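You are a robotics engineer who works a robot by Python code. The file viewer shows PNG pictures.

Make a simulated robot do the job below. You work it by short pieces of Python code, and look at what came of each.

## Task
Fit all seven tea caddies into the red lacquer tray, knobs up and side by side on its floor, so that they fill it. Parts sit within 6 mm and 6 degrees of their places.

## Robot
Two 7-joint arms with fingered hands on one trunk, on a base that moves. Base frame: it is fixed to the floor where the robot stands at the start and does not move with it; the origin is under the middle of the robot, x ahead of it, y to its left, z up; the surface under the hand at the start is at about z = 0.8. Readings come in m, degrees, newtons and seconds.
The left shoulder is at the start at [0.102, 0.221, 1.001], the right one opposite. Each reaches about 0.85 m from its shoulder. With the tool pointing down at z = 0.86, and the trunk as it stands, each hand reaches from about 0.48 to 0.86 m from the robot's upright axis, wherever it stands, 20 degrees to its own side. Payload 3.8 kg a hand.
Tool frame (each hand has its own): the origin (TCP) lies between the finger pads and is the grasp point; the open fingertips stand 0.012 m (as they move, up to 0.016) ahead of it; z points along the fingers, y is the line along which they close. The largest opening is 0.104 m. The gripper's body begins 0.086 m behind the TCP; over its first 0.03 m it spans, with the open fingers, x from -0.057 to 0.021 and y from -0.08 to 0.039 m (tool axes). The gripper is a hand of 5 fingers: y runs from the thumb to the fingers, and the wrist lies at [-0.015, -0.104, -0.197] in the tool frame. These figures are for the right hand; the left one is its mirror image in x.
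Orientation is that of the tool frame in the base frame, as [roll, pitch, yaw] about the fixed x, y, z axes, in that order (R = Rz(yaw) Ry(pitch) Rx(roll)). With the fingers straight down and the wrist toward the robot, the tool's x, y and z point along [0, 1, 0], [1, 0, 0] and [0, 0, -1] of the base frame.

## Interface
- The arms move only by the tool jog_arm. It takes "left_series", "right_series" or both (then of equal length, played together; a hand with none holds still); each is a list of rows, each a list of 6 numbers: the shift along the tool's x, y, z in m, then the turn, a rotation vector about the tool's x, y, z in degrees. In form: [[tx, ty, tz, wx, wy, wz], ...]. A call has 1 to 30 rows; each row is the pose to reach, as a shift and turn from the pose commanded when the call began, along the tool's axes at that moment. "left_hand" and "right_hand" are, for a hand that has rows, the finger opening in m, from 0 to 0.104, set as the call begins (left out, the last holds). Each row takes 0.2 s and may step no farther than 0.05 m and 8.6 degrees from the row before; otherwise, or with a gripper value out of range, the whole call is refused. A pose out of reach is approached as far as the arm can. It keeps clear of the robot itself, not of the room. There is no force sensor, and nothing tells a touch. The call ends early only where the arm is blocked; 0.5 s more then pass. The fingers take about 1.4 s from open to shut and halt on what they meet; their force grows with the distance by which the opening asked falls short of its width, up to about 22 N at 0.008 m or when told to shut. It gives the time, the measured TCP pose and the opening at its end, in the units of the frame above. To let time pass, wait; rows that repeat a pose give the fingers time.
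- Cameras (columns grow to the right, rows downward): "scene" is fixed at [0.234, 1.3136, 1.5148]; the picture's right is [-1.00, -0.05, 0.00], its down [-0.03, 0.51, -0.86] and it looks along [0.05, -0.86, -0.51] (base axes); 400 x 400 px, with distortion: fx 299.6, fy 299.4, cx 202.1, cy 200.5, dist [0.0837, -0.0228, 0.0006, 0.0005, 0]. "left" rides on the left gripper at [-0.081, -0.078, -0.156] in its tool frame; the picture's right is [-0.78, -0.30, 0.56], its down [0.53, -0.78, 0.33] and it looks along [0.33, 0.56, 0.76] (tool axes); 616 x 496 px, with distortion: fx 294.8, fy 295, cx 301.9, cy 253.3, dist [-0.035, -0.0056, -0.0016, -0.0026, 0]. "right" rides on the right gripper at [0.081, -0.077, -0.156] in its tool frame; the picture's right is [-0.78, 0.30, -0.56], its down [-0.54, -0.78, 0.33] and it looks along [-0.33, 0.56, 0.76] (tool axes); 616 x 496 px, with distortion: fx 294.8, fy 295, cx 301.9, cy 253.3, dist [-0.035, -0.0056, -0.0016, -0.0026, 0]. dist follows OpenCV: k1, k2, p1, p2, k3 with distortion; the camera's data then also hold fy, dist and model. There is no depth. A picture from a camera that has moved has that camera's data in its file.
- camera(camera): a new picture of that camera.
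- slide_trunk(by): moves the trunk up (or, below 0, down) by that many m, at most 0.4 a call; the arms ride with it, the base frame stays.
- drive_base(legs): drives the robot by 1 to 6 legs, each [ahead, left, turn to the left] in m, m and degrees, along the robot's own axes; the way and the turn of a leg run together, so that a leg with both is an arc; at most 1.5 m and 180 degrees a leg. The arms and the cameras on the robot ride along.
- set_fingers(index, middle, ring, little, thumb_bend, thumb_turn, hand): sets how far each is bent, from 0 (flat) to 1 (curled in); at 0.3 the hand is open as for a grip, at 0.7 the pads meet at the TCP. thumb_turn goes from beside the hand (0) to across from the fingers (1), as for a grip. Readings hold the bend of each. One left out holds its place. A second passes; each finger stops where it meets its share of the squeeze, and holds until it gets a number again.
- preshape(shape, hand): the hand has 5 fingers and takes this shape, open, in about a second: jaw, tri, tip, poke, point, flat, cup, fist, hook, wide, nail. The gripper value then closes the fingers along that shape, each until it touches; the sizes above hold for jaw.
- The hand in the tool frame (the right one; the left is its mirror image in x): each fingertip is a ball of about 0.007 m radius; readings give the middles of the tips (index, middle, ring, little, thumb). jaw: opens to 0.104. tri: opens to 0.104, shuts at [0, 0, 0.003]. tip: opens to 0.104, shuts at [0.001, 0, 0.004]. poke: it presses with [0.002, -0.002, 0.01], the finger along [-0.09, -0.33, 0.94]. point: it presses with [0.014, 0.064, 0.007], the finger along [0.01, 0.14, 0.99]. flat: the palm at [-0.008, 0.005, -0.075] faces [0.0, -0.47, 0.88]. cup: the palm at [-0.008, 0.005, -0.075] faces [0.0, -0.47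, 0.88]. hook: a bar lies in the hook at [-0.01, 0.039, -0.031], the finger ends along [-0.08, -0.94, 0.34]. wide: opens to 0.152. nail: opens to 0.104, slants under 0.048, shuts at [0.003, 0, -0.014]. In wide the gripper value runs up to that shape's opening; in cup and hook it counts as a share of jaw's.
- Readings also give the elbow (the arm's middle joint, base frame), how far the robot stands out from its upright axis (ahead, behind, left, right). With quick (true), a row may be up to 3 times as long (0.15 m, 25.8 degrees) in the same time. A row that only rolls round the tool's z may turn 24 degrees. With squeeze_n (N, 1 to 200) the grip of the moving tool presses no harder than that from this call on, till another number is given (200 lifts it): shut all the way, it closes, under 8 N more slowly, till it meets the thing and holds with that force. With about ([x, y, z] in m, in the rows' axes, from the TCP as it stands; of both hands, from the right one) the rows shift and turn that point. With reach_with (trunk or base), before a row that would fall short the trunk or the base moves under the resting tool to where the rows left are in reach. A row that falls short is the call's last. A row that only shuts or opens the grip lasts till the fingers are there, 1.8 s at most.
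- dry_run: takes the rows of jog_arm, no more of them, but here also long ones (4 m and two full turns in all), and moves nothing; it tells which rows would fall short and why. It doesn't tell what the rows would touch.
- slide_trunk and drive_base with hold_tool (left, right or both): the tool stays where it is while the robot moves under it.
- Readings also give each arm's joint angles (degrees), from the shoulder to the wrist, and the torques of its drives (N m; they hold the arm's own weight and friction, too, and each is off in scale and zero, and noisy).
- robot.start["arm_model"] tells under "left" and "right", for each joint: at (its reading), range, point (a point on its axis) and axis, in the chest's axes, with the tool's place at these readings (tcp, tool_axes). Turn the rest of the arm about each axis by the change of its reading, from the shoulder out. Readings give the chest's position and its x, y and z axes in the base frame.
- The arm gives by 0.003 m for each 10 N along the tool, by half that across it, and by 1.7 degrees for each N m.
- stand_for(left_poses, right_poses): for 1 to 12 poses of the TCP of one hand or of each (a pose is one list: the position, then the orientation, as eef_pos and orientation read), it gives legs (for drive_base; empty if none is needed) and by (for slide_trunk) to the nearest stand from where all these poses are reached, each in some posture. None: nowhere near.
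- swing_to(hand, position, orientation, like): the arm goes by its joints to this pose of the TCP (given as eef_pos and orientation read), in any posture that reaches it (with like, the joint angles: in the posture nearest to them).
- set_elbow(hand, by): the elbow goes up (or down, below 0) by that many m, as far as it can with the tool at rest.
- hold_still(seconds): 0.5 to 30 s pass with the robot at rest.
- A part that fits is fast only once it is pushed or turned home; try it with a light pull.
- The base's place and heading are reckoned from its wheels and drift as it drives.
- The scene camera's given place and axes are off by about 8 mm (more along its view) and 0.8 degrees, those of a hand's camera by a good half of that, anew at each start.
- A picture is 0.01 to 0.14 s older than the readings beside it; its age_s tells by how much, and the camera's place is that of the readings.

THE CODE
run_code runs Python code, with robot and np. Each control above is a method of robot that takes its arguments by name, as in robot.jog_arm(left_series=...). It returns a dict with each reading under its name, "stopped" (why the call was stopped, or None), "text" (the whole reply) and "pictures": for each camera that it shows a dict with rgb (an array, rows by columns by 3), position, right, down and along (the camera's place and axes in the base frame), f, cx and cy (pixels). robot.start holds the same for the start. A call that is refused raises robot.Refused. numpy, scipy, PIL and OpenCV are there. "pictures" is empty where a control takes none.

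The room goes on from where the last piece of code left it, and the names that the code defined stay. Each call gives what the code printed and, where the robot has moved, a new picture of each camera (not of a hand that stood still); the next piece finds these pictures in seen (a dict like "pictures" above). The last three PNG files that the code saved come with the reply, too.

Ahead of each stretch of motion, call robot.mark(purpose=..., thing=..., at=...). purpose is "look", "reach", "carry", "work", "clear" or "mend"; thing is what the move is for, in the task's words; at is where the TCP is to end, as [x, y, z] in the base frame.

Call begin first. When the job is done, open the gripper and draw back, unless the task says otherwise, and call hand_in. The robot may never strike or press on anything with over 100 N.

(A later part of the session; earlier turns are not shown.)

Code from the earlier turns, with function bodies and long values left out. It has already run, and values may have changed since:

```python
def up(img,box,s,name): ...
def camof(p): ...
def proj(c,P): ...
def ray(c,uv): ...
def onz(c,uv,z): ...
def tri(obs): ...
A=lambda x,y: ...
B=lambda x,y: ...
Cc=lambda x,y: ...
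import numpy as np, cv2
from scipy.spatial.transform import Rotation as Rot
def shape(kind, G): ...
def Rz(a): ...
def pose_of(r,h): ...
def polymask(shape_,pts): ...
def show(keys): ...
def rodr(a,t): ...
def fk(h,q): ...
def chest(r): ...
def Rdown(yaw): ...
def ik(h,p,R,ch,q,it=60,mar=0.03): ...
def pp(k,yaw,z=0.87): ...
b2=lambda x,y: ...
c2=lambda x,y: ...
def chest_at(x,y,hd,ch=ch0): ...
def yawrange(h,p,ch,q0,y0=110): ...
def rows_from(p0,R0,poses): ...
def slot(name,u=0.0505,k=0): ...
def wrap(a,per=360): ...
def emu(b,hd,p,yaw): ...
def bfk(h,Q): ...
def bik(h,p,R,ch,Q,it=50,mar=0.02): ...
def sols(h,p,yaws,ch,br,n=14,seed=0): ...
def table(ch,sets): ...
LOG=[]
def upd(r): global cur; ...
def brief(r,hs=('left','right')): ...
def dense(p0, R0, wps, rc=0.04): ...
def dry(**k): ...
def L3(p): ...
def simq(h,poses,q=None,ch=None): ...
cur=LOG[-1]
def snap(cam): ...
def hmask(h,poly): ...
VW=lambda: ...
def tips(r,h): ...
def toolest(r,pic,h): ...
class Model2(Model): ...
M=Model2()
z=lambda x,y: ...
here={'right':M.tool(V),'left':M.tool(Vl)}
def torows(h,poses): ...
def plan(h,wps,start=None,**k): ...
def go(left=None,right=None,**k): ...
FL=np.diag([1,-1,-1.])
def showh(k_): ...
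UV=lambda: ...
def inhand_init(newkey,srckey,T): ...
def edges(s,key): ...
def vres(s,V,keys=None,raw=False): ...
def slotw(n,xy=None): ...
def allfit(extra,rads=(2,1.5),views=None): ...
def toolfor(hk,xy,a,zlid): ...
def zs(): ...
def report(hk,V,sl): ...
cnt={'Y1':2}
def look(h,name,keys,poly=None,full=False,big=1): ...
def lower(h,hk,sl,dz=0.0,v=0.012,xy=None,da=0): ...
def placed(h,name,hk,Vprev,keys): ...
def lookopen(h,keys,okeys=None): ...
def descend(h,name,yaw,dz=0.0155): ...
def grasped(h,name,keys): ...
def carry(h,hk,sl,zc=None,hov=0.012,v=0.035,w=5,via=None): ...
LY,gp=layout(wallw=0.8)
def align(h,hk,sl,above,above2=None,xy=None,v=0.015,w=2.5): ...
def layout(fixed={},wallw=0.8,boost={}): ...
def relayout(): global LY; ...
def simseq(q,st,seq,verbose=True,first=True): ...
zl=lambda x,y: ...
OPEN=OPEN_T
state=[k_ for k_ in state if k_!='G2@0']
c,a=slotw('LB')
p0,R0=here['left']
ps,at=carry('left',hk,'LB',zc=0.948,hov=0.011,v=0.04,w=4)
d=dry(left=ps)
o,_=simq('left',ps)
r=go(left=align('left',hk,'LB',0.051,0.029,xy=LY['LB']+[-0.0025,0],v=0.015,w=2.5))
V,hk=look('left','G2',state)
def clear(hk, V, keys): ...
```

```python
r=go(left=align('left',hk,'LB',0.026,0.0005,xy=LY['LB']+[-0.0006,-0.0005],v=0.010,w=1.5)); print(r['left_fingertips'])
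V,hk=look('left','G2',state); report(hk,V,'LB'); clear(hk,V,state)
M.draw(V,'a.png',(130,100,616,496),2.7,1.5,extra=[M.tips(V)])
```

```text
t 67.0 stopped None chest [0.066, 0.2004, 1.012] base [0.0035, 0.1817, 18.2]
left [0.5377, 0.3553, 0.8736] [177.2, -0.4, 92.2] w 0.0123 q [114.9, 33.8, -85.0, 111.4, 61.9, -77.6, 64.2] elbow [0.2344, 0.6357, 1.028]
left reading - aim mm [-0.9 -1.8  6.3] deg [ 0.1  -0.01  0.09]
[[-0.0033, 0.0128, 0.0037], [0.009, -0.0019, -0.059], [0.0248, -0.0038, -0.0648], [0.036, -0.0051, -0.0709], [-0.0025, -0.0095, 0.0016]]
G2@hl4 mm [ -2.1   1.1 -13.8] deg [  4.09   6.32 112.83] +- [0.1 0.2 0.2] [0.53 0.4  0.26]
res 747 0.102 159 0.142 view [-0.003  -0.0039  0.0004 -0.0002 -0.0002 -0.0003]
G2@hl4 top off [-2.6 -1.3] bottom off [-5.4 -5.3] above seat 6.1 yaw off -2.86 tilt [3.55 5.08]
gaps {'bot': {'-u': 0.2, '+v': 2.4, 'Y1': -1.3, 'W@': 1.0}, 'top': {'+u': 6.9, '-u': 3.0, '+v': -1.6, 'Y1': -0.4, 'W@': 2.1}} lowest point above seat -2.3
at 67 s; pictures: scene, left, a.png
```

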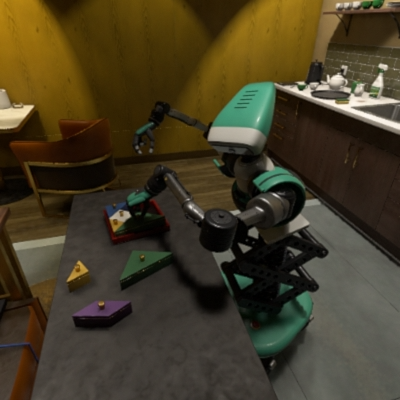

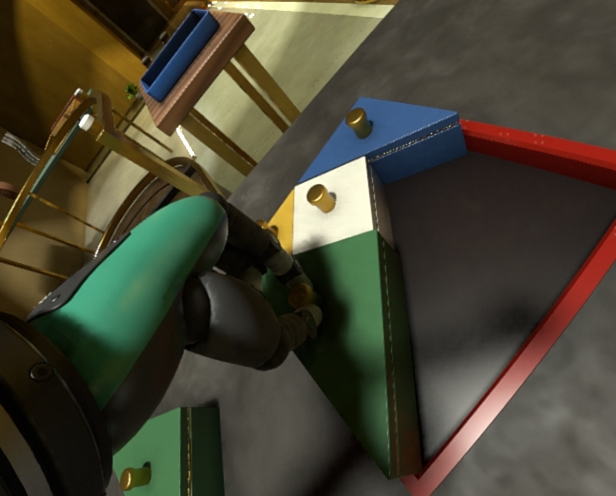

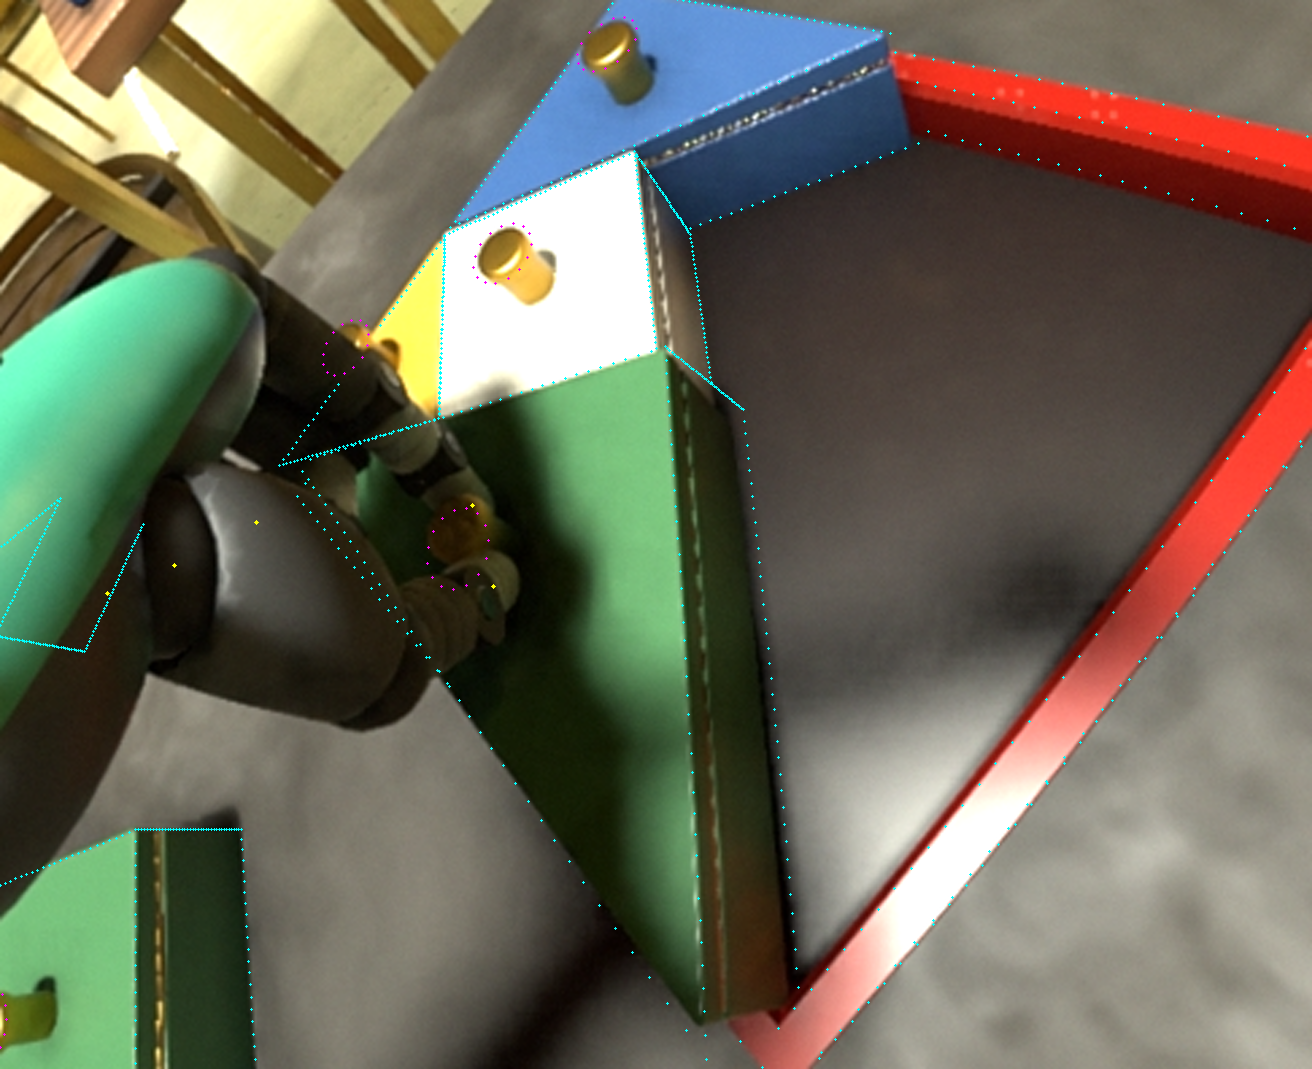

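```python
_,psn=snap('scene'); _,pr_=snap('right')
M.pr[hk]=(M.v[hk].copy(),np.array([.003,.003,.003,.2,.2,.3]))
for sd in range(2):
    sc_=M.coarse(V,hk,[0,1,2,3,4,5],[.002,.002,.002,.06,.06,.05],n=500,seed=sd); print(sc_)
M.fit([hk],[V],rads=(3,2,1.5)); showh(hk); report(hk,V,'LB'); clear(hk,V,state); print(M.prism(hk,V)[1][:,2]-0.8077)
M.draw(V,'a.png',(230,200,470,496),4.3,2,extra=[M.tips(V)])
up(np.clip(psn['rgb']*1.8,0,255).astype(np.uint8),(90,170,190,255),12,'b.png'); up(np.clip(pr_['rgb']*1.6,0,255).astype(np.uint8),(0,110,220,350),5,'c.png')
print([ (l['clock'],l['left_joint torques']) for l in LOG[-3:]])
```

```text
68.623491713287
69.19769031222938
G2@hl4 mm [ -2.1   1.3 -13.7] deg [  3.94   6.56 112.73] +- [0.1 0.2 0.2] [0.51 0.37 0.25]
G2@hl4 top off [-2.8 -1.3] bottom off [-5.5 -5.5] above seat 6.2 yaw off -2.97 tilt [3.52 5.37]
gaps {'bot': {'-u': 0.2, '+v': 2.4, 'Y1': -1.5, 'W@': 0.9}, 'top': {'+u': 7.0, '-u': 2.9, '+v': -1.8, 'Y1': -0.5, 'W@': 2.2}} lowest point above seat -2.3
[ 0.0127 -0.0023  0.0088]
[(64.2, [15.38, -0.25, 8.52, -0.66, -0.68, 0.42, -0.04]), (65.7, [14.36, -1.24, 8.34, -0.98, -0.75, 0.44, -0.11]), (67.0, [10.65, -0.15, 4.05, 0.6, 0.71, -1.09, -0.34])]
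at 67 s; pictures: a.png, b.png, c.png
```

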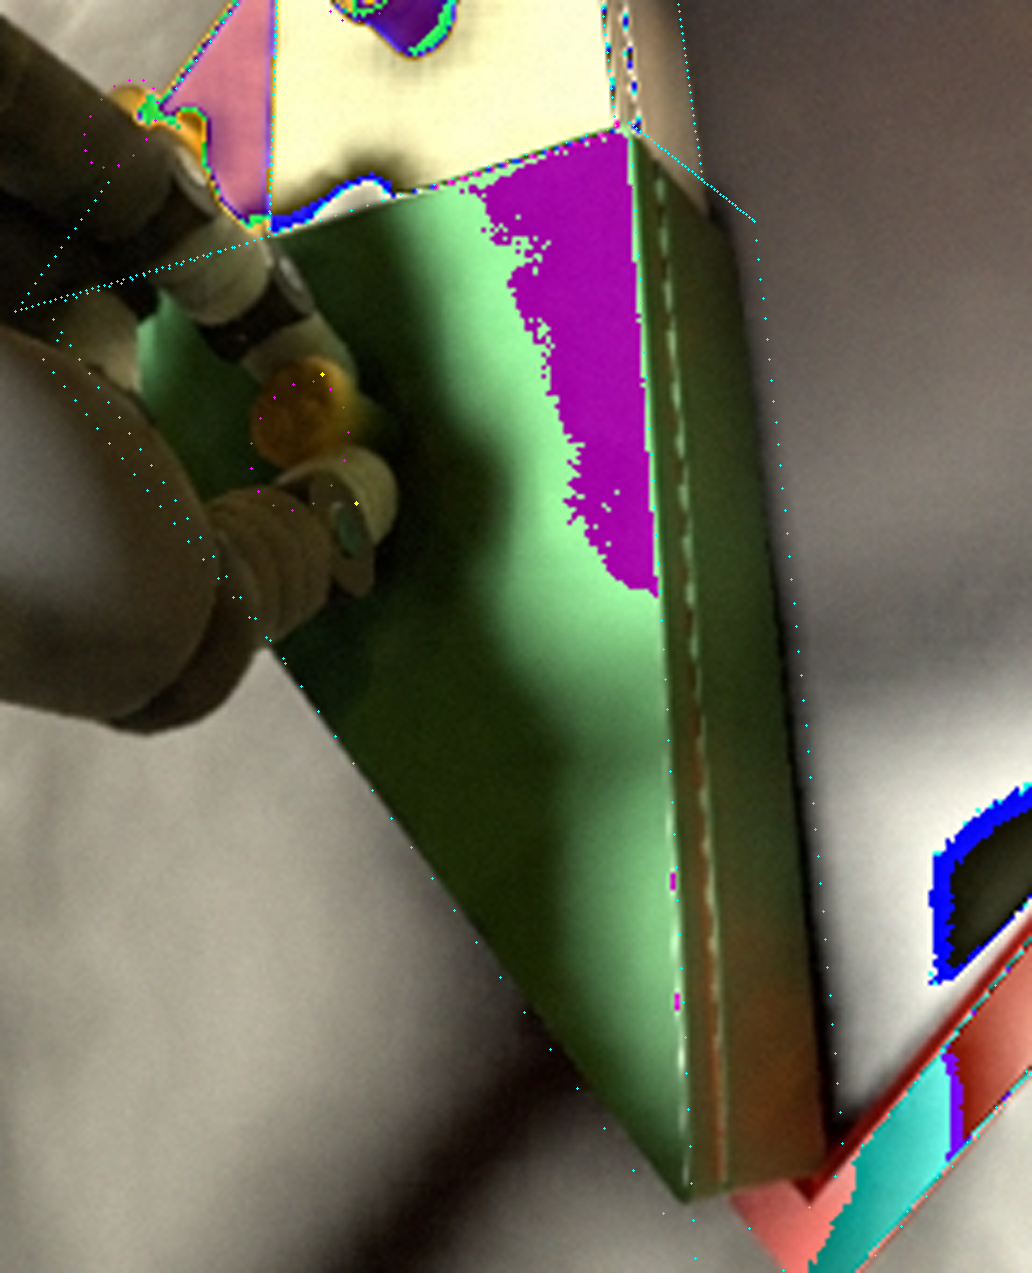

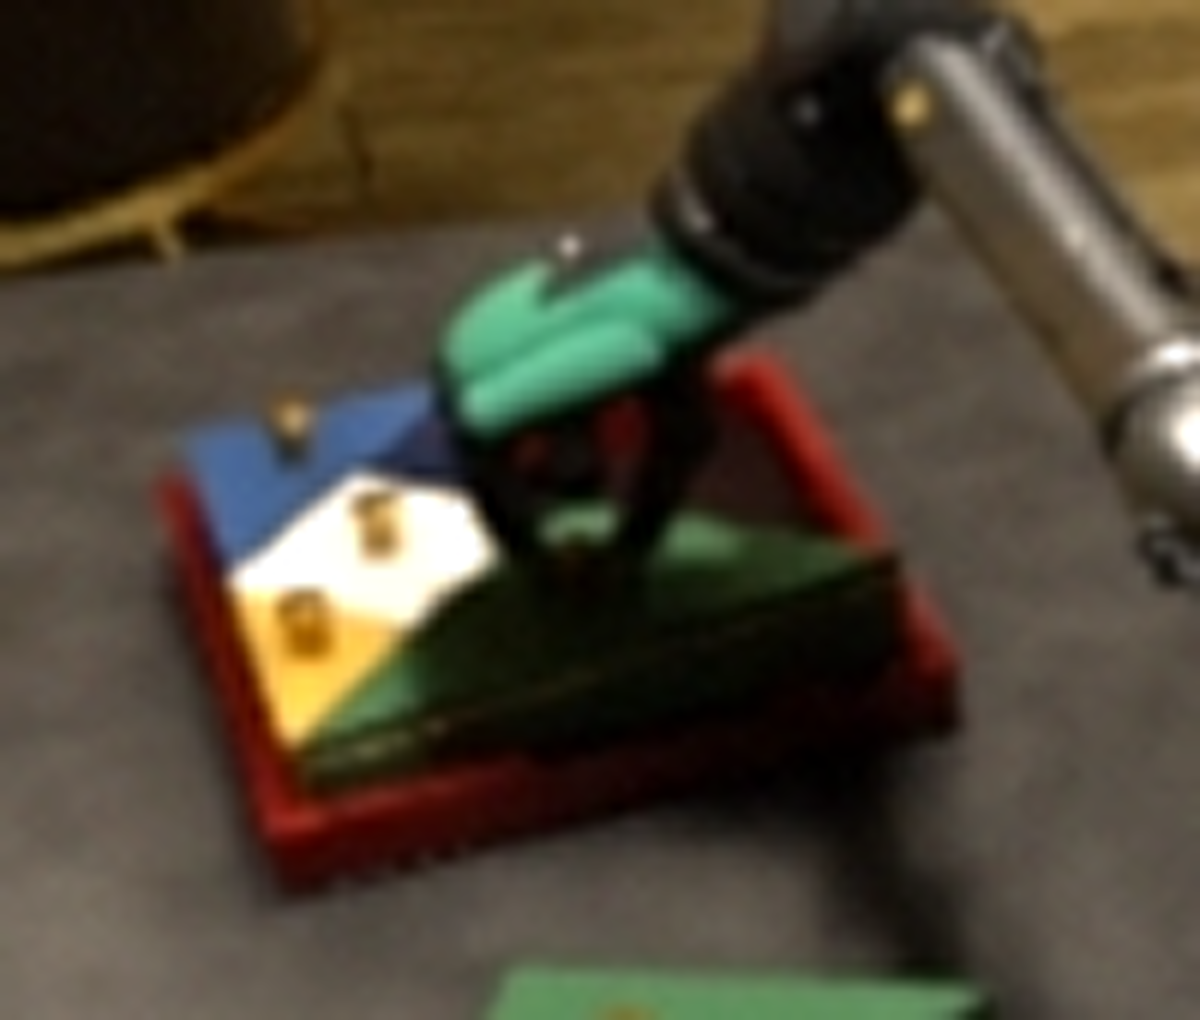

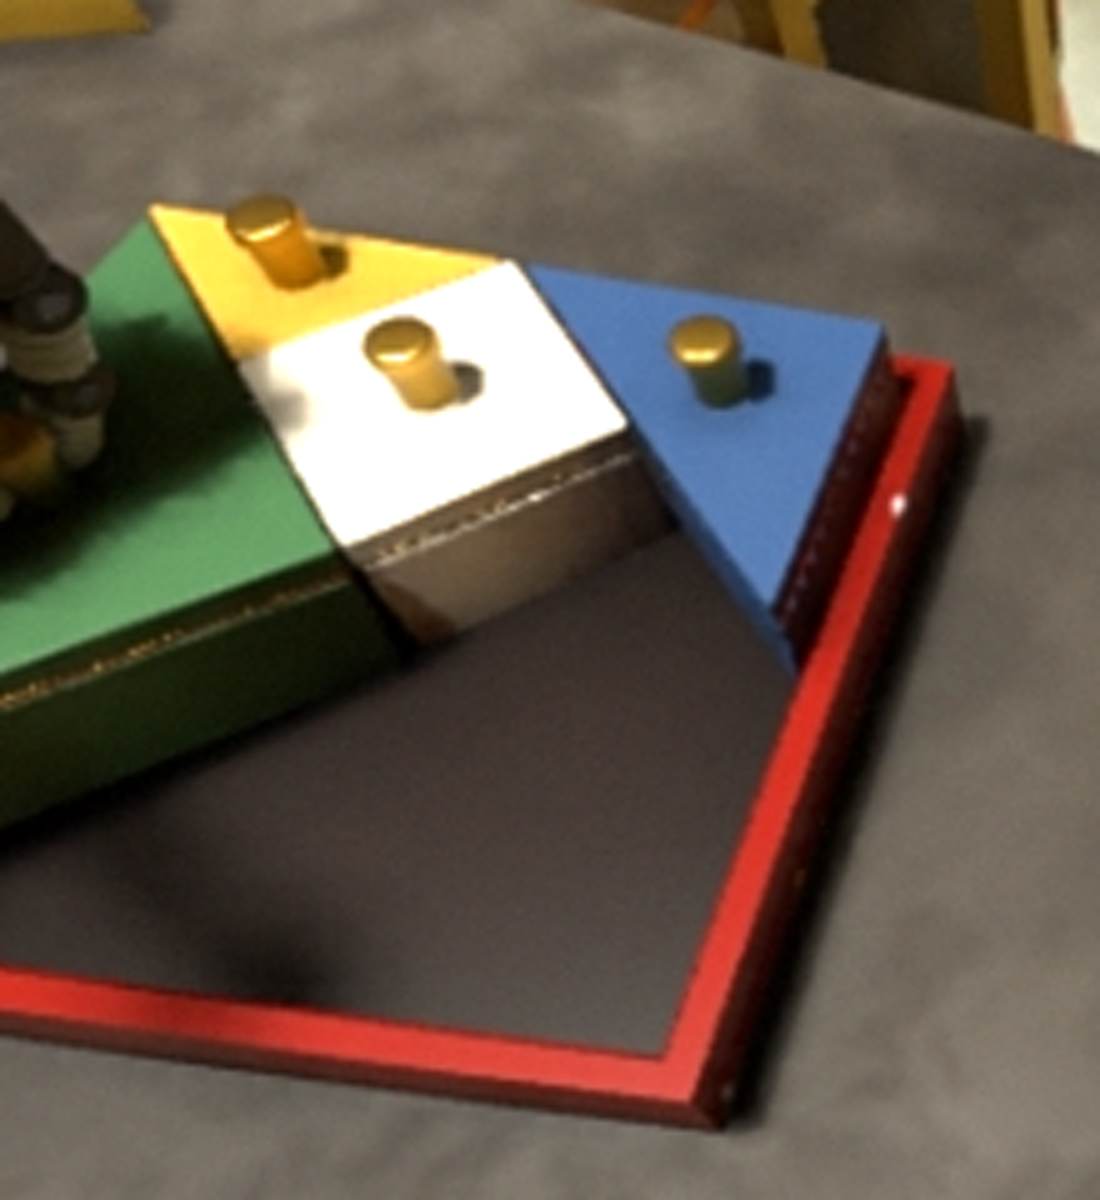

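```python
o,R=M.frame(hk,V); t=M.v['tray@0']; Rt=Rz(t[2])
tilt=Rt@np.array([0,np.radians(6.5),0]); c,a=slotw('LB')
M.add('G2@w',[c[0],c[1],o[2],tilt[0],tilt[1],a],[.005,.005,.005,.2,.2,.2])
Vw=M.addview(dict(rgb=V['img'],**{k_:v_ for k_,v_ in snap('left')[1].items() if k_!='rgb'}),'left',state+['G2@w'],cur,mask=V['mask'],base='base1'); Vw['use']=False
M.v['view%d'%Vw['i']]=M.v['view%d'%V['i']].copy()
mr=hmask('right',OPEN)|polymask((496,616),[(0,130),(28,165),(26,210),(0,220)])
Vw2=M.addview(pr_,'right',state+['G2@w'],cur,mask=mr,base='base1'); Vw2['use']=False
M.fit(['view%d'%Vw2['i']],[Vw2],rads=(4,3,2),keys=state+['tray'])
print(M.coarse(Vw,'G2@w',[0,1,2,3,4,5],[.002,.002,.002,.03,.03,.03],n=500))
M.fit(['G2@w','view%d'%Vw['i'],'view%d'%Vw2['i']],[Vw,Vw2],rads=(3,2,1.5,1.5))
report('G2@w',Vw,'LB'); clear('G2@w',Vw,state); print(((M.prism('G2@w',Vw)[1]-[t[0],t[1],0.8077])@Rt*1000).round(1),M.v['tin']/2)
M.draw(Vw,'a.png',(230,200,470,496),4.3,1.7); M.draw(Vw2,'b.png',(0,110,220,350),5,1.5)
```

```text
67.7053122462658
G2@w top off [ 0.2 -2.5] bottom off [-3.3 -0.7] above seat 6.7 yaw off -0.34 tilt [ 4.45 -2.24]
gaps {'bot': {'-u': 1.2, '+v': 2.0, 'Y1': 4.4, 'W@': 4.4}, 'top': {'+u': 5.2, '-u': 4.7, '+v': 3.7, 'Y1': 0.7, 'W@': 0.7}} lowest point above seat 0.5
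[[  -4.6    2.2    4.4]
 [  94.1   99.7    0.5]
 [-101.6  100.9   15.8]] [0.1028]
at 67 s; pictures: a.png, b.png
```

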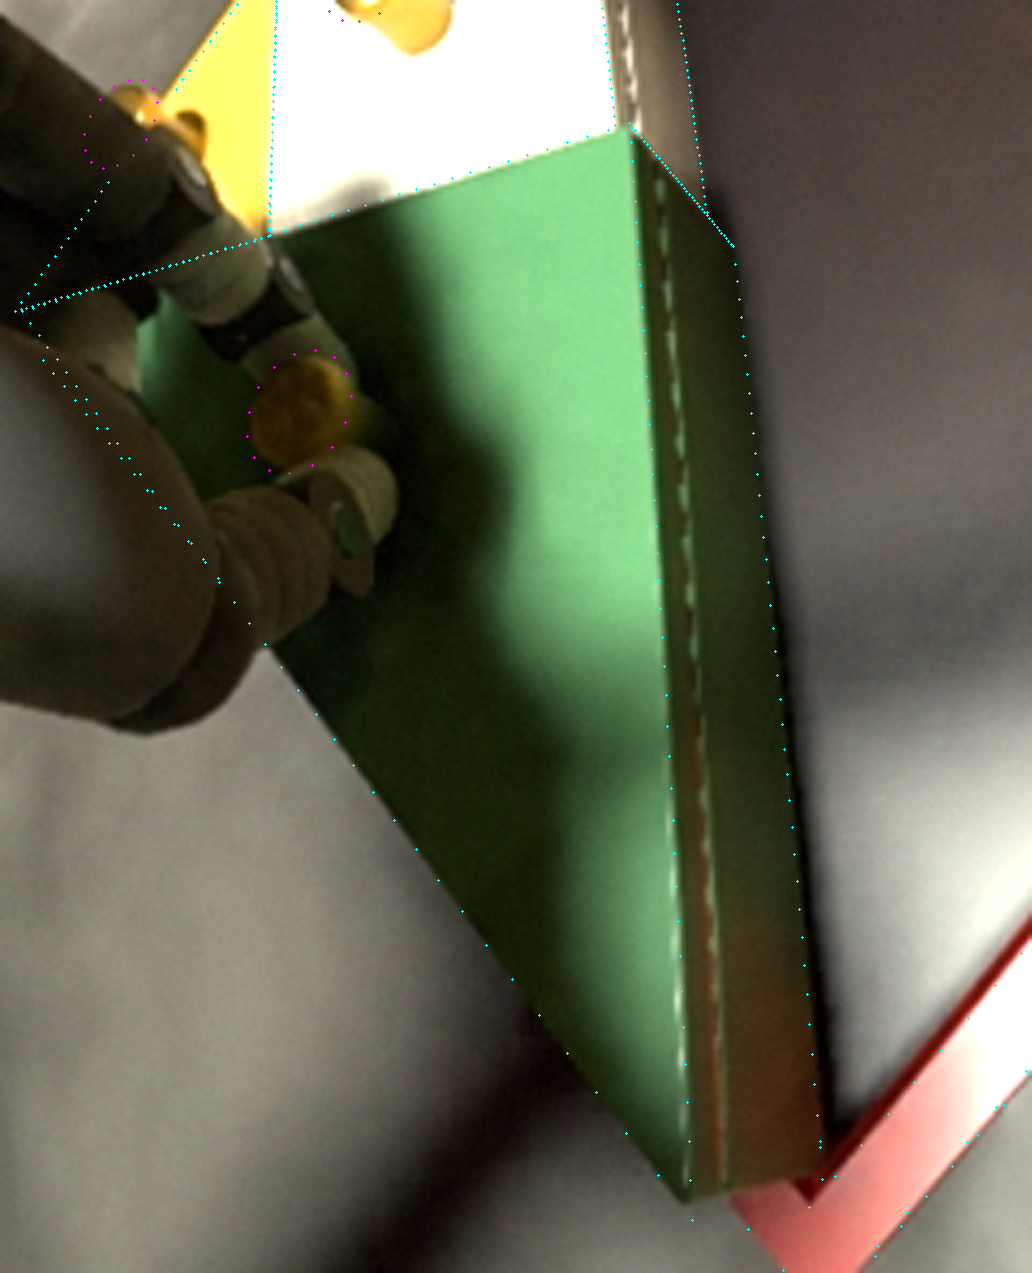

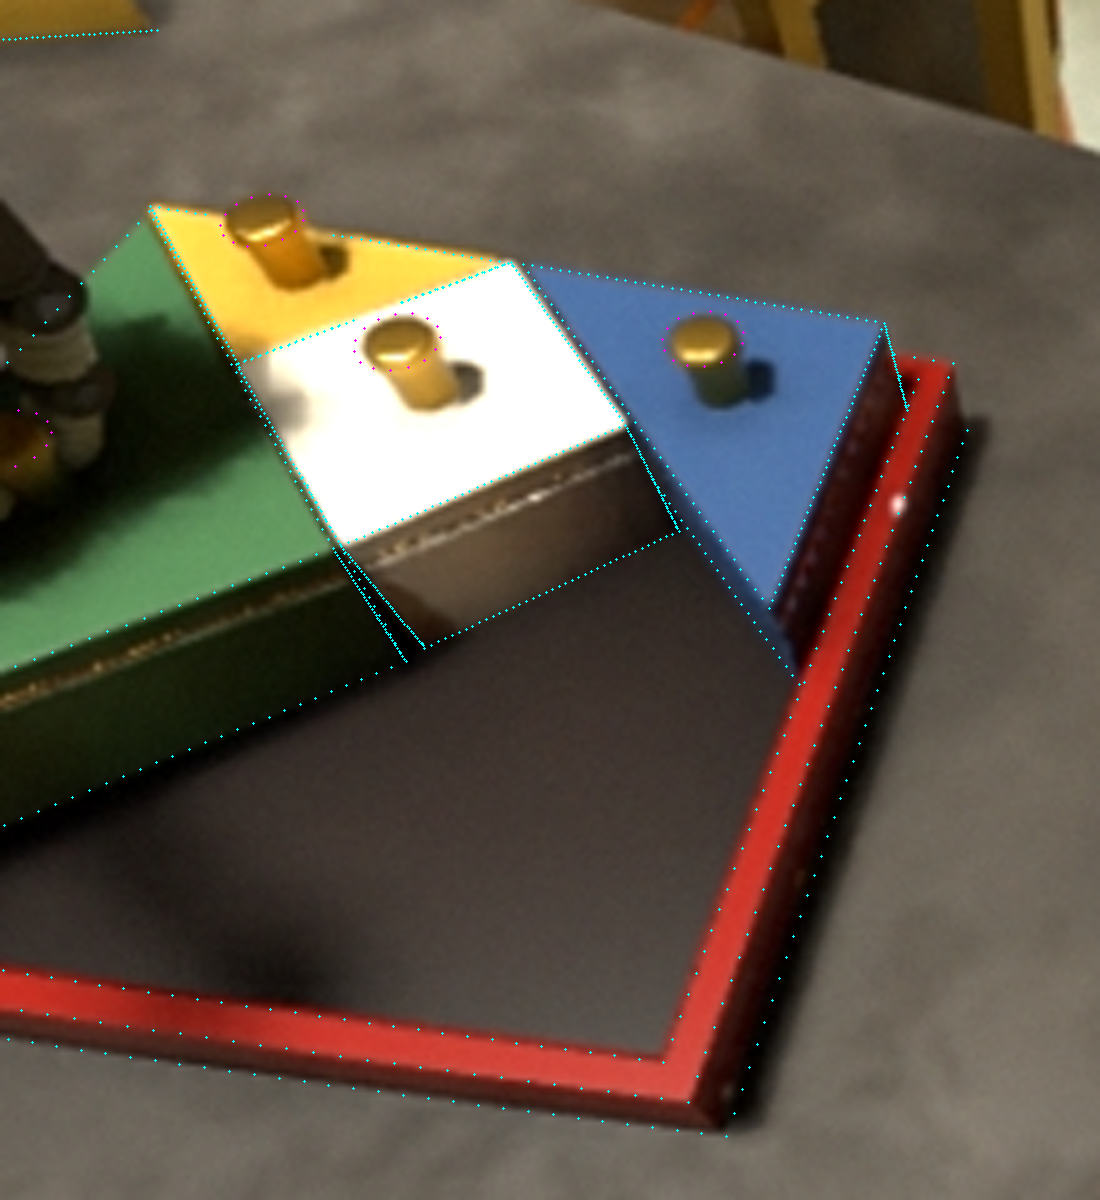

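```python
def extforce(h,l0,l1):
    q=np.radians(l1[h+'_joint angles']); x,R,P,Ax=fk(h,q); cp,cR=chest(l1)
    J=(np.cross(Ax,x-P)@cR.T); dt=np.array(l1[h+'_joint torques'])-np.array(l0[h+'_joint torques'])
    w=np.array([1,1,1,1.5,4,4,4.]); F=-np.linalg.lstsq(J*w[:,None],dt*w,rcond=None)[0]
    return F,(dt+J@F).round(2)
F,res=extforce('left',LOG[-2],LOG[-1]); print(F,res,'tray axes',Rt.T@F)
for V_ in M.views[-5:]:
    print(V_['i'],V_['cam'],V_['keys'][-1],(Rt.T@(M.tool(V_)[0]-[t[0],t[1],0])*1000).round(1))
up(np.clip(V['img']*1.7,0,255).astype(np.uint8),(385,440,460,496),14,'a.png')
up(np.clip(M.views[-4]['img']*1.7,0,255).astype(np.uint8),(385,440,460,496),14,'b.png')
```

```text
[ 7.0171 -2.9651  6.8207] [ 0.14  0.29 -0.3   0.23 -0.03  0.03  0.03] tray axes [ 4.8663 -5.8609  6.8207]
33 left G2@hl2 [ -1.7  68.9 922.5]
34 left G2@hl3 [ -1.5  70.3 896.3]
35 left G2@hl4 [ -2.2  68.7 872.7]
36 left G2@w [ -2.1  68.7 872.7]
37 right G2@w [-129.1 -269.3  998.7]
at 67 s; pictures: a.png, b.png
```

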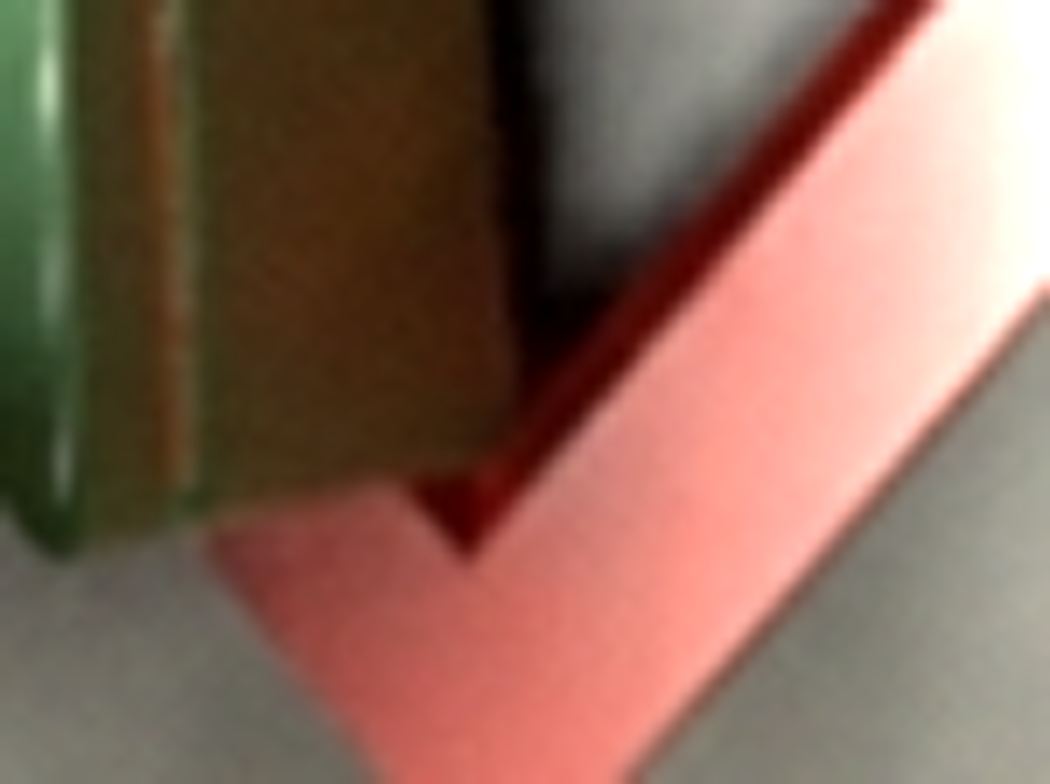

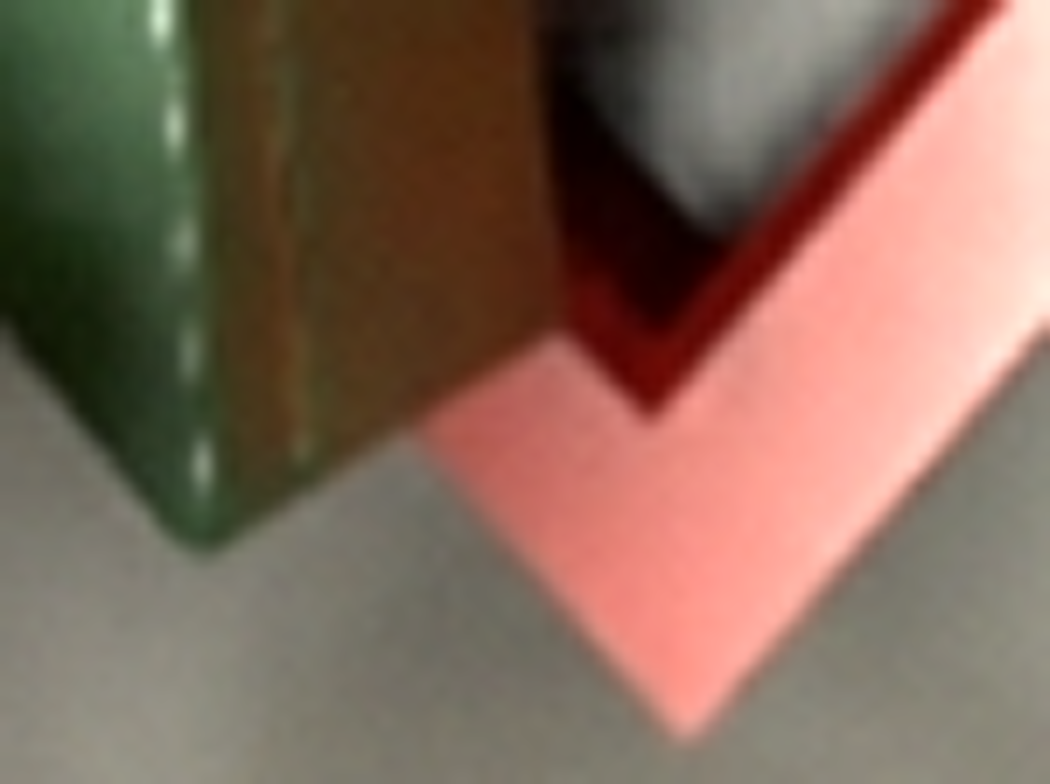

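```python
o,R=M.frame('G2@w',Vw); T=M.tool(Vw); F=T[1]@FL; Rr=F.T@R; yw=np.arctan2(Rr[1,0],Rr[0,0]); rv=Rot.from_matrix(Rr@Rz(-yw)).as_rotvec()
M.v[hk]=np.array([*(F.T@(o-T[0])),rv[0],rv[1],yw]); showh(hk); V['use']=False
here['left']=(np.array([0.5386,0.3571,0.8673]),here['left'][1])
robot.mark(purpose='mend',thing='big green tea caddy, jammed at its tip',at=L3(here['left'][0]+[0,0,0.012]))
r=go(left=plan('left',[(here['left'][0]+[0,0,0.012],here['left'][1])],v=0.006)); print(r['left_fingertips'],r['left_joint torques'])
def look2(name,keys,big=1.0,rmask=None):
    # held caddy, seen by the left (holding) camera and the resting right camera
    V,hk=look('left',name,keys,big=big); o,R=M.frame(hk,V); yw=np.arctan2(R[1,0],R[0,0]); rv=Rot.from_matrix(R@Rz(-yw)).as_rotvec()
    wk='%s@w%d'%(name,cnt[name]); M.add(wk,[*o,rv[0],rv[1],yw],[.005,.005,.005,.2,.2,.2]); V['use']=False
    Va=dict(V); Va['keys']=keys+[wk]; Va['obs']={}
    _,pr_=snap('right'); Vb=M.addview(pr_,'right',keys+[wk],cur,mask=hmask('right',OPEN),base='base1'); Vb['use']=False
    cb=M.cam(Vb); tp,tR=M.tool(V); mk=np.zeros((496,616),np.uint8)
    for a_,b_,rad in[([0,.013,.003],[0,.04,-.06],.014),([0,-.013,.003],[0,-.045,-.06],.016),([0.01,0,-.05],[0.01,-.02,-.1],.05),([0,-.02,-.1],[0.015,-.104,-.197],.055),([-.081,-.078,-.156],[-.05,-.08,-.17],.045)]:
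        for f in np.linspace(0,1,8):
            P=tp+tR@(np.array(a_)*(1-f)+np.array(b_)*f); Q=cb['R']@(P-cb['t'])
            if Q[2]>0.05 and np.hypot(Q[0],Q[1])/Q[2]<1.9:
                u=proj(cb,P)[0]; cv2.circle(mk,(int(u[0]),int(u[1])),int(295*rad*np.linalg.norm(Q)/Q[2]**2),1,-1)
    Vb['mask']=Vb['mask']|(mk>0)
    M.fit(['view%d'%Vb['i']],[Vb],rads=(4,3,2),keys=keys+['tray'])
    M.fit([wk,'view%d'%Va['i'],'view%d'%Vb['i']],[Va,Vb],rads=(3,2,1.5))
    o,R=M.frame(wk,Va); T=M.tool(Va); F=T[1]@FL; Rr=F.T@R; yw=np.arctan2(Rr[1,0],Rr[0,0]); rv=Rot.from_matrix(Rr@Rz(-yw)).as_rotvec()
    v=np.array([*(F.T@(o-T[0])),rv[0],rv[1],yw]); print('two-camera change mm/deg',((v-M.v[hk])[:3]*1000).round(1),np.degrees((v-M.v[hk])[3:]).round(2),'right pts',len(Vb['obs'][wk]))
    M.v[hk]=v; here['left']=T; return V,hk,Vb
V,hk,Vb=look2('G2',state,big=1.5); report(hk,V,'LB'); clear(hk,V,state); print(((M.prism(hk,V)[1]-[t[0],t[1],0.8077])@Rt*1000).round(1))
M.draw(V,'a.png',(230,200,470,496),4.3,1.7); M.draw(Vb,'b.png',(0,110,220,350),5,1.5)
```

```text
Traceback (most recent call last):
  File "code58", line 3, in <module>
    M.v[hk]=np.array([*(F.T@(o-T[0])),rv[0],rv[1],yw]); showh(hk); V['use']=False
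                                                        ~~~~~^^^^
  File "code20", line 12, in showh
    v=M.v[k_]; print(k_,'mm',(v[:3]*1000).round(1),'deg',np.degrees(v[3:]).round(2),'+-',(M.sd[k_][:3]*1000).round(1),np.degrees(M.sd[k_][3:]).round(2))
                                                                                          ~~~~^^^^
KeyError: 'G2@hl4'
at 67 s; pictures: none, as the robot has not moved
```

```python
V['use']=False
here['left']=(np.array([0.5386,0.3571,0.8673]),here['left'][1])
robot.mark(purpose='mend',thing='big green tea caddy, jammed at its tip',at=L3(here['left'][0]+[0,0,0.012]))
r=go(left=plan('left',[(here['left'][0]+[0,0,0.012],here['left'][1])],v=0.006)); print(r['left_fingertips'],r['left_joint torques'])
def look2(name,keys,big=1.0):
    # held caddy, seen by the left (holding) camera and the resting right camera
    V,hk=look('left',name,keys,big=big); o,R=M.frame(hk,V); yw=np.arctan2(R[1,0],R[0,0]); rv=Rot.from_matrix(R@Rz(-yw)).as_rotvec()
    wk='%s@w%d'%(name,cnt[name]); M.add(wk,[*o,rv[0],rv[1],yw],[.005,.005,.005,.2,.2,.2]); V['use']=False
    Va=dict(V); Va['keys']=keys+[wk]; Va['obs']={}
    _,pr_=snap('right'); Vb=M.addview(pr_,'right',keys+[wk],cur,mask=hmask('right',OPEN),base='base1'); Vb['use']=False
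    cb=M.cam(Vb); tp,tR=M.tool(V); mk=np.zeros((496,616),np.uint8)
    for a_,b_,rad in[([0,.013,.003],[0,.04,-.06],.014),([0,-.013,.003],[0,-.045,-.06],.016),([0.01,0,-.06],[0.01,-.02,-.1],.04),([0,-.02,-.1],[0.015,-.104,-.197],.05),([-.081,-.078,-.156],[-.05,-.08,-.17],.04)]:
        for f in np.linspace(0,1,8):
            P=tp+tR@(np.array(a_)*(1-f)+np.array(b_)*f); Q=cb['R']@(P-cb['t'])
            if Q[2]>0.05 and np.hypot(Q[0],Q[1])/Q[2]<1.9:
                u=proj(cb,P)[0]; cv2.circle(mk,(int(u[0]),int(u[1])),int(295*rad/Q[2]),1,-1)
    Vb['mask']=Vb['mask']|(mk>0)
    M.fit(['view%d'%Vb['i']],[Vb],rads=(4,3,2),keys=keys+['tray'])
    M.fit([wk,'view%d'%Va['i'],'view%d'%Vb['i']],[Va,Vb],rads=(3,2,1.5))
    o,R=M.frame(wk,Va); T=M.tool(Va); F=T[1]@FL; Rr=F.T@R; yw=np.arctan2(Rr[1,0],Rr[0,0]); rv=Rot.from_matrix(Rr@Rz(-yw)).as_rotvec()
    v=np.array([*(F.T@(o-T[0])),rv[0],rv[1],yw]); print('two-camera change mm/deg',((v-M.v[hk])[:3]*1000).round(1),np.degrees((v-M.v[hk])[3:]).round(2),'right pts',len(Vb['obs'][wk]))
    M.v[hk]=v; here['left']=T; return V,hk,Vb
V,hk,Vb=look2('G2',state,big=1.5); report(hk,V,'LB'); clear(hk,V,state); print(((M.prism(hk,V)[1]-[t[0],t[1],0.8077])@Rt*1000).round(1))
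M.draw(V,'a.png',(230,200,470,496),4.3,1.7); M.draw(Vb,'b.png',(0,110,220,350),5,1.5)
```

```text
t 68.1 stopped None chest [0.0655, 0.2008, 1.0113] base [0.0033, 0.1818, 18.2]
left [0.5366, 0.3568, 0.8796] [177.6, -0.5, 92.3] w 0.0122 q [115.6, 33.5, -84.2, 110.8, 63.2, -78.6, 63.4] elbow [0.2347, 0.6327, 1.0325]
left reading - aim mm [-2.  -0.3  0.3] deg [0.29 0.68 0.28]
[[-0.0011, 0.01, 0.0029], [0.009, -0.0019, -0.059], [0.0248, -0.0038, -0.0648], [0.036, -0.0051, -0.0709], [-0.0019, -0.0119, 0.003]] [14.98, -0.77, 8.48, -0.2, -0.81, 0.49, 0.0]
G2@hl5 mm [ -1.5  -0.4 -13.5] deg [  0.03   2.15 116.12] +- [0.1 0.2 0.2] [0.51 0.26 0.18]
res 742 0.095 148 0.089 view [ 0.002   0.0002  0.0003  0.0005 -0.0005  0.0001]
two-camera change mm/deg [ 0.1 -0.1 -0.1] [ 0.08 -0.31  0.  ] right pts 62
G2@hl5 top off [-1.4 -0.3] bottom off [-0.1 -1.9] above seat 13.8 yaw off 0.76 tilt [-1.63  2.15]
gaps {'bot': {'+u': 6.0, '-u': 3.4, '+v': 2.5, 'Y1': 2.1, 'W@': 0.9}, 'top': {'+u': 7.3, '-u': 2.2, '+v': 0.8, 'Y1': 4.2, 'W@': 2.9}} lowest point above seat 9.8
[[ -0.1   1.   16.3]
 [ 96.9 100.4  15.3]
 [-99.4  97.8   9.8]]
at 68 s; pictures: scene, left, a.png, b.png
```

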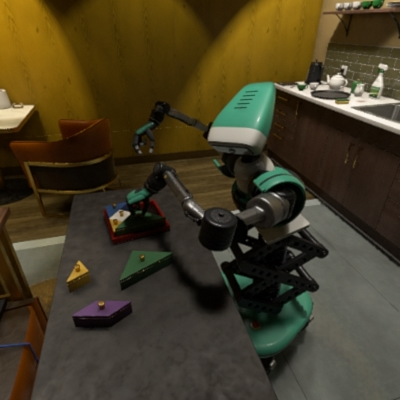

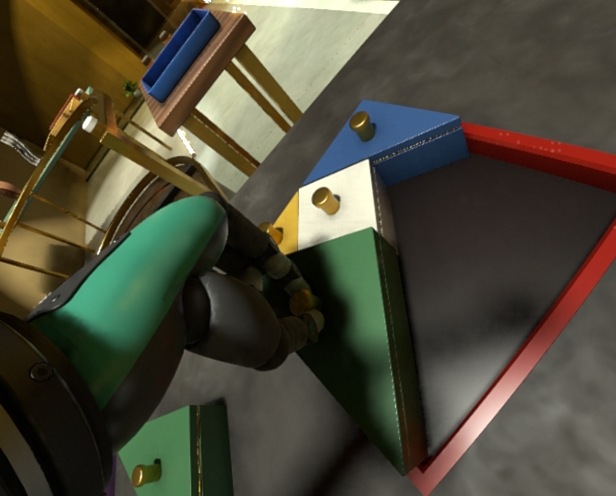

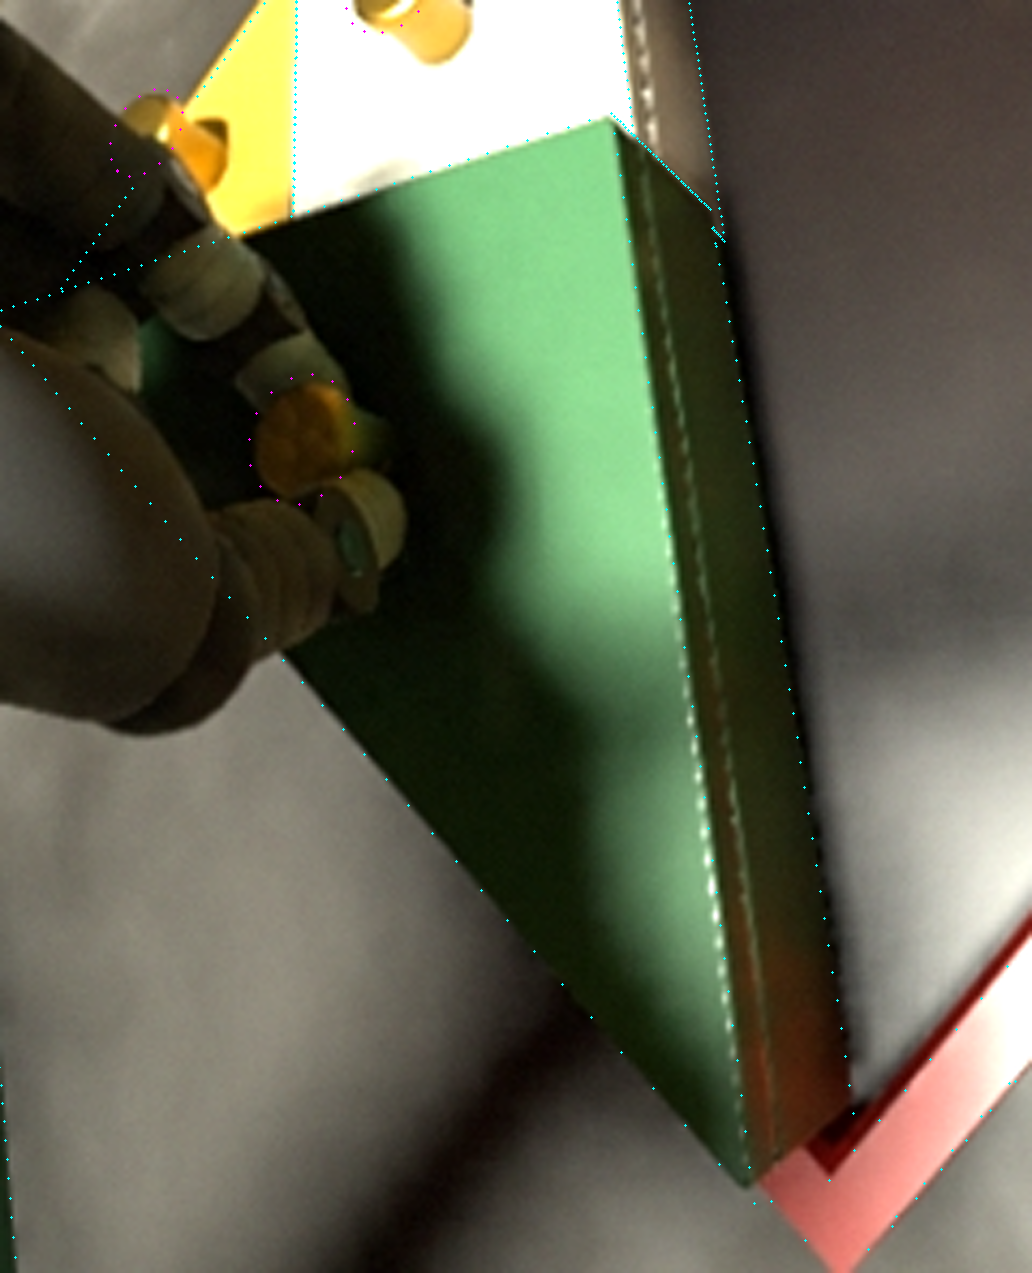

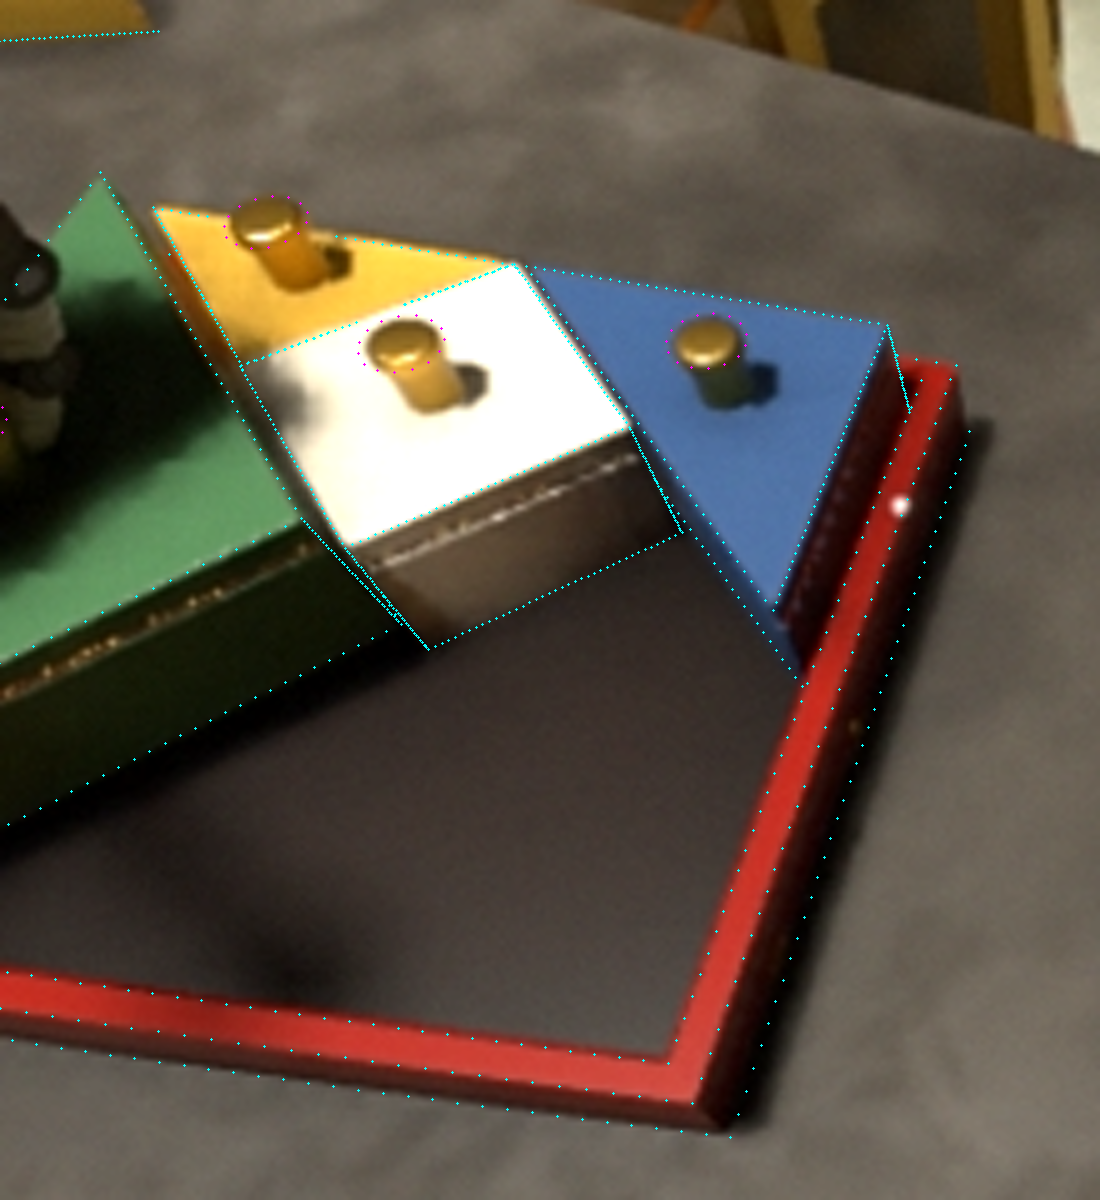

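```python
c,a=slotw('LB'); robot.mark(purpose='carry',thing='big green tea caddy into the tray',at=L3([*c,0.866]))
r=go(left=align('left',hk,'LB',0.011,0.0005,xy=LY['LB']+[0,-0.0005],v=0.005,w=1.2)); print(r['left_fingertips'],r['left_joint torques'])
V,hk,Vb=look2('G2',state,big=1.5); report(hk,V,'LB'); clear(hk,V,state); print(((M.prism(hk,V)[1]-[t[0],t[1],0.8077])@Rt*1000).round(1))
M.draw(V,'a.png',(230,200,470,496),4.3,1.7)
```

```text
t 69.7 stopped None chest [0.0654, 0.2007, 1.0114] base [0.0034, 0.1817, 18.2]
left [0.5393, 0.3575, 0.8682] [179.6, -1.7, 91.7] w 0.012 q [114.7, 32.3, -85.0, 108.8, 63.5, -78.9, 61.8] elbow [0.2357, 0.6264, 1.0303]
left reading - aim mm [-0.3  1.   1.3] deg [-0.13 -0.3   0.43]
[[-0.0019, 0.0093, 0.003], [0.009, -0.0019, -0.059], [0.0248, -0.0038, -0.0648], [0.036, -0.0051, -0.0709], [-0.0019, -0.0119, 0.003]] [14.62, -1.1, 8.38, -0.58, -0.6, 0.34, -0.15]
G2@hl6 mm [ -2.7  -0.1 -11.2] deg [ -0.85   2.37 115.25] +- [0.1 0.2 0.2] [0.56 0.25 0.19]
res 857 0.122 214 0.093 view [ 0.0014 -0.0018  0.0013 -0.0003 -0.0012 -0.0004]
two-camera change mm/deg [ 0.1 -1.7  0.2] [ 2.22 -3.64  0.99] right pts 88
G2@hl6 top off [ 1.4 -2.4] bottom off [1.9 0. ] above seat 2.9 yaw off 0.43 tilt [-0.6  -3.06]
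gaps {'bot': {'+u': 3.8, '-u': 5.5, '+v': 1.1, 'Y1': 1.9, 'W@': 1.0}, 'top': {'+u': 4.3, '-u': 5.1, '+v': 3.5, 'Y1': 0.5, 'W@': -0.3}} lowest point above seat -0.5
[[  1.7   3.   -0.5]
 [ 99.  101.7   5.8]
 [-97.3 100.3   3.6]]
at 70 s; pictures: scene, left, a.png
```

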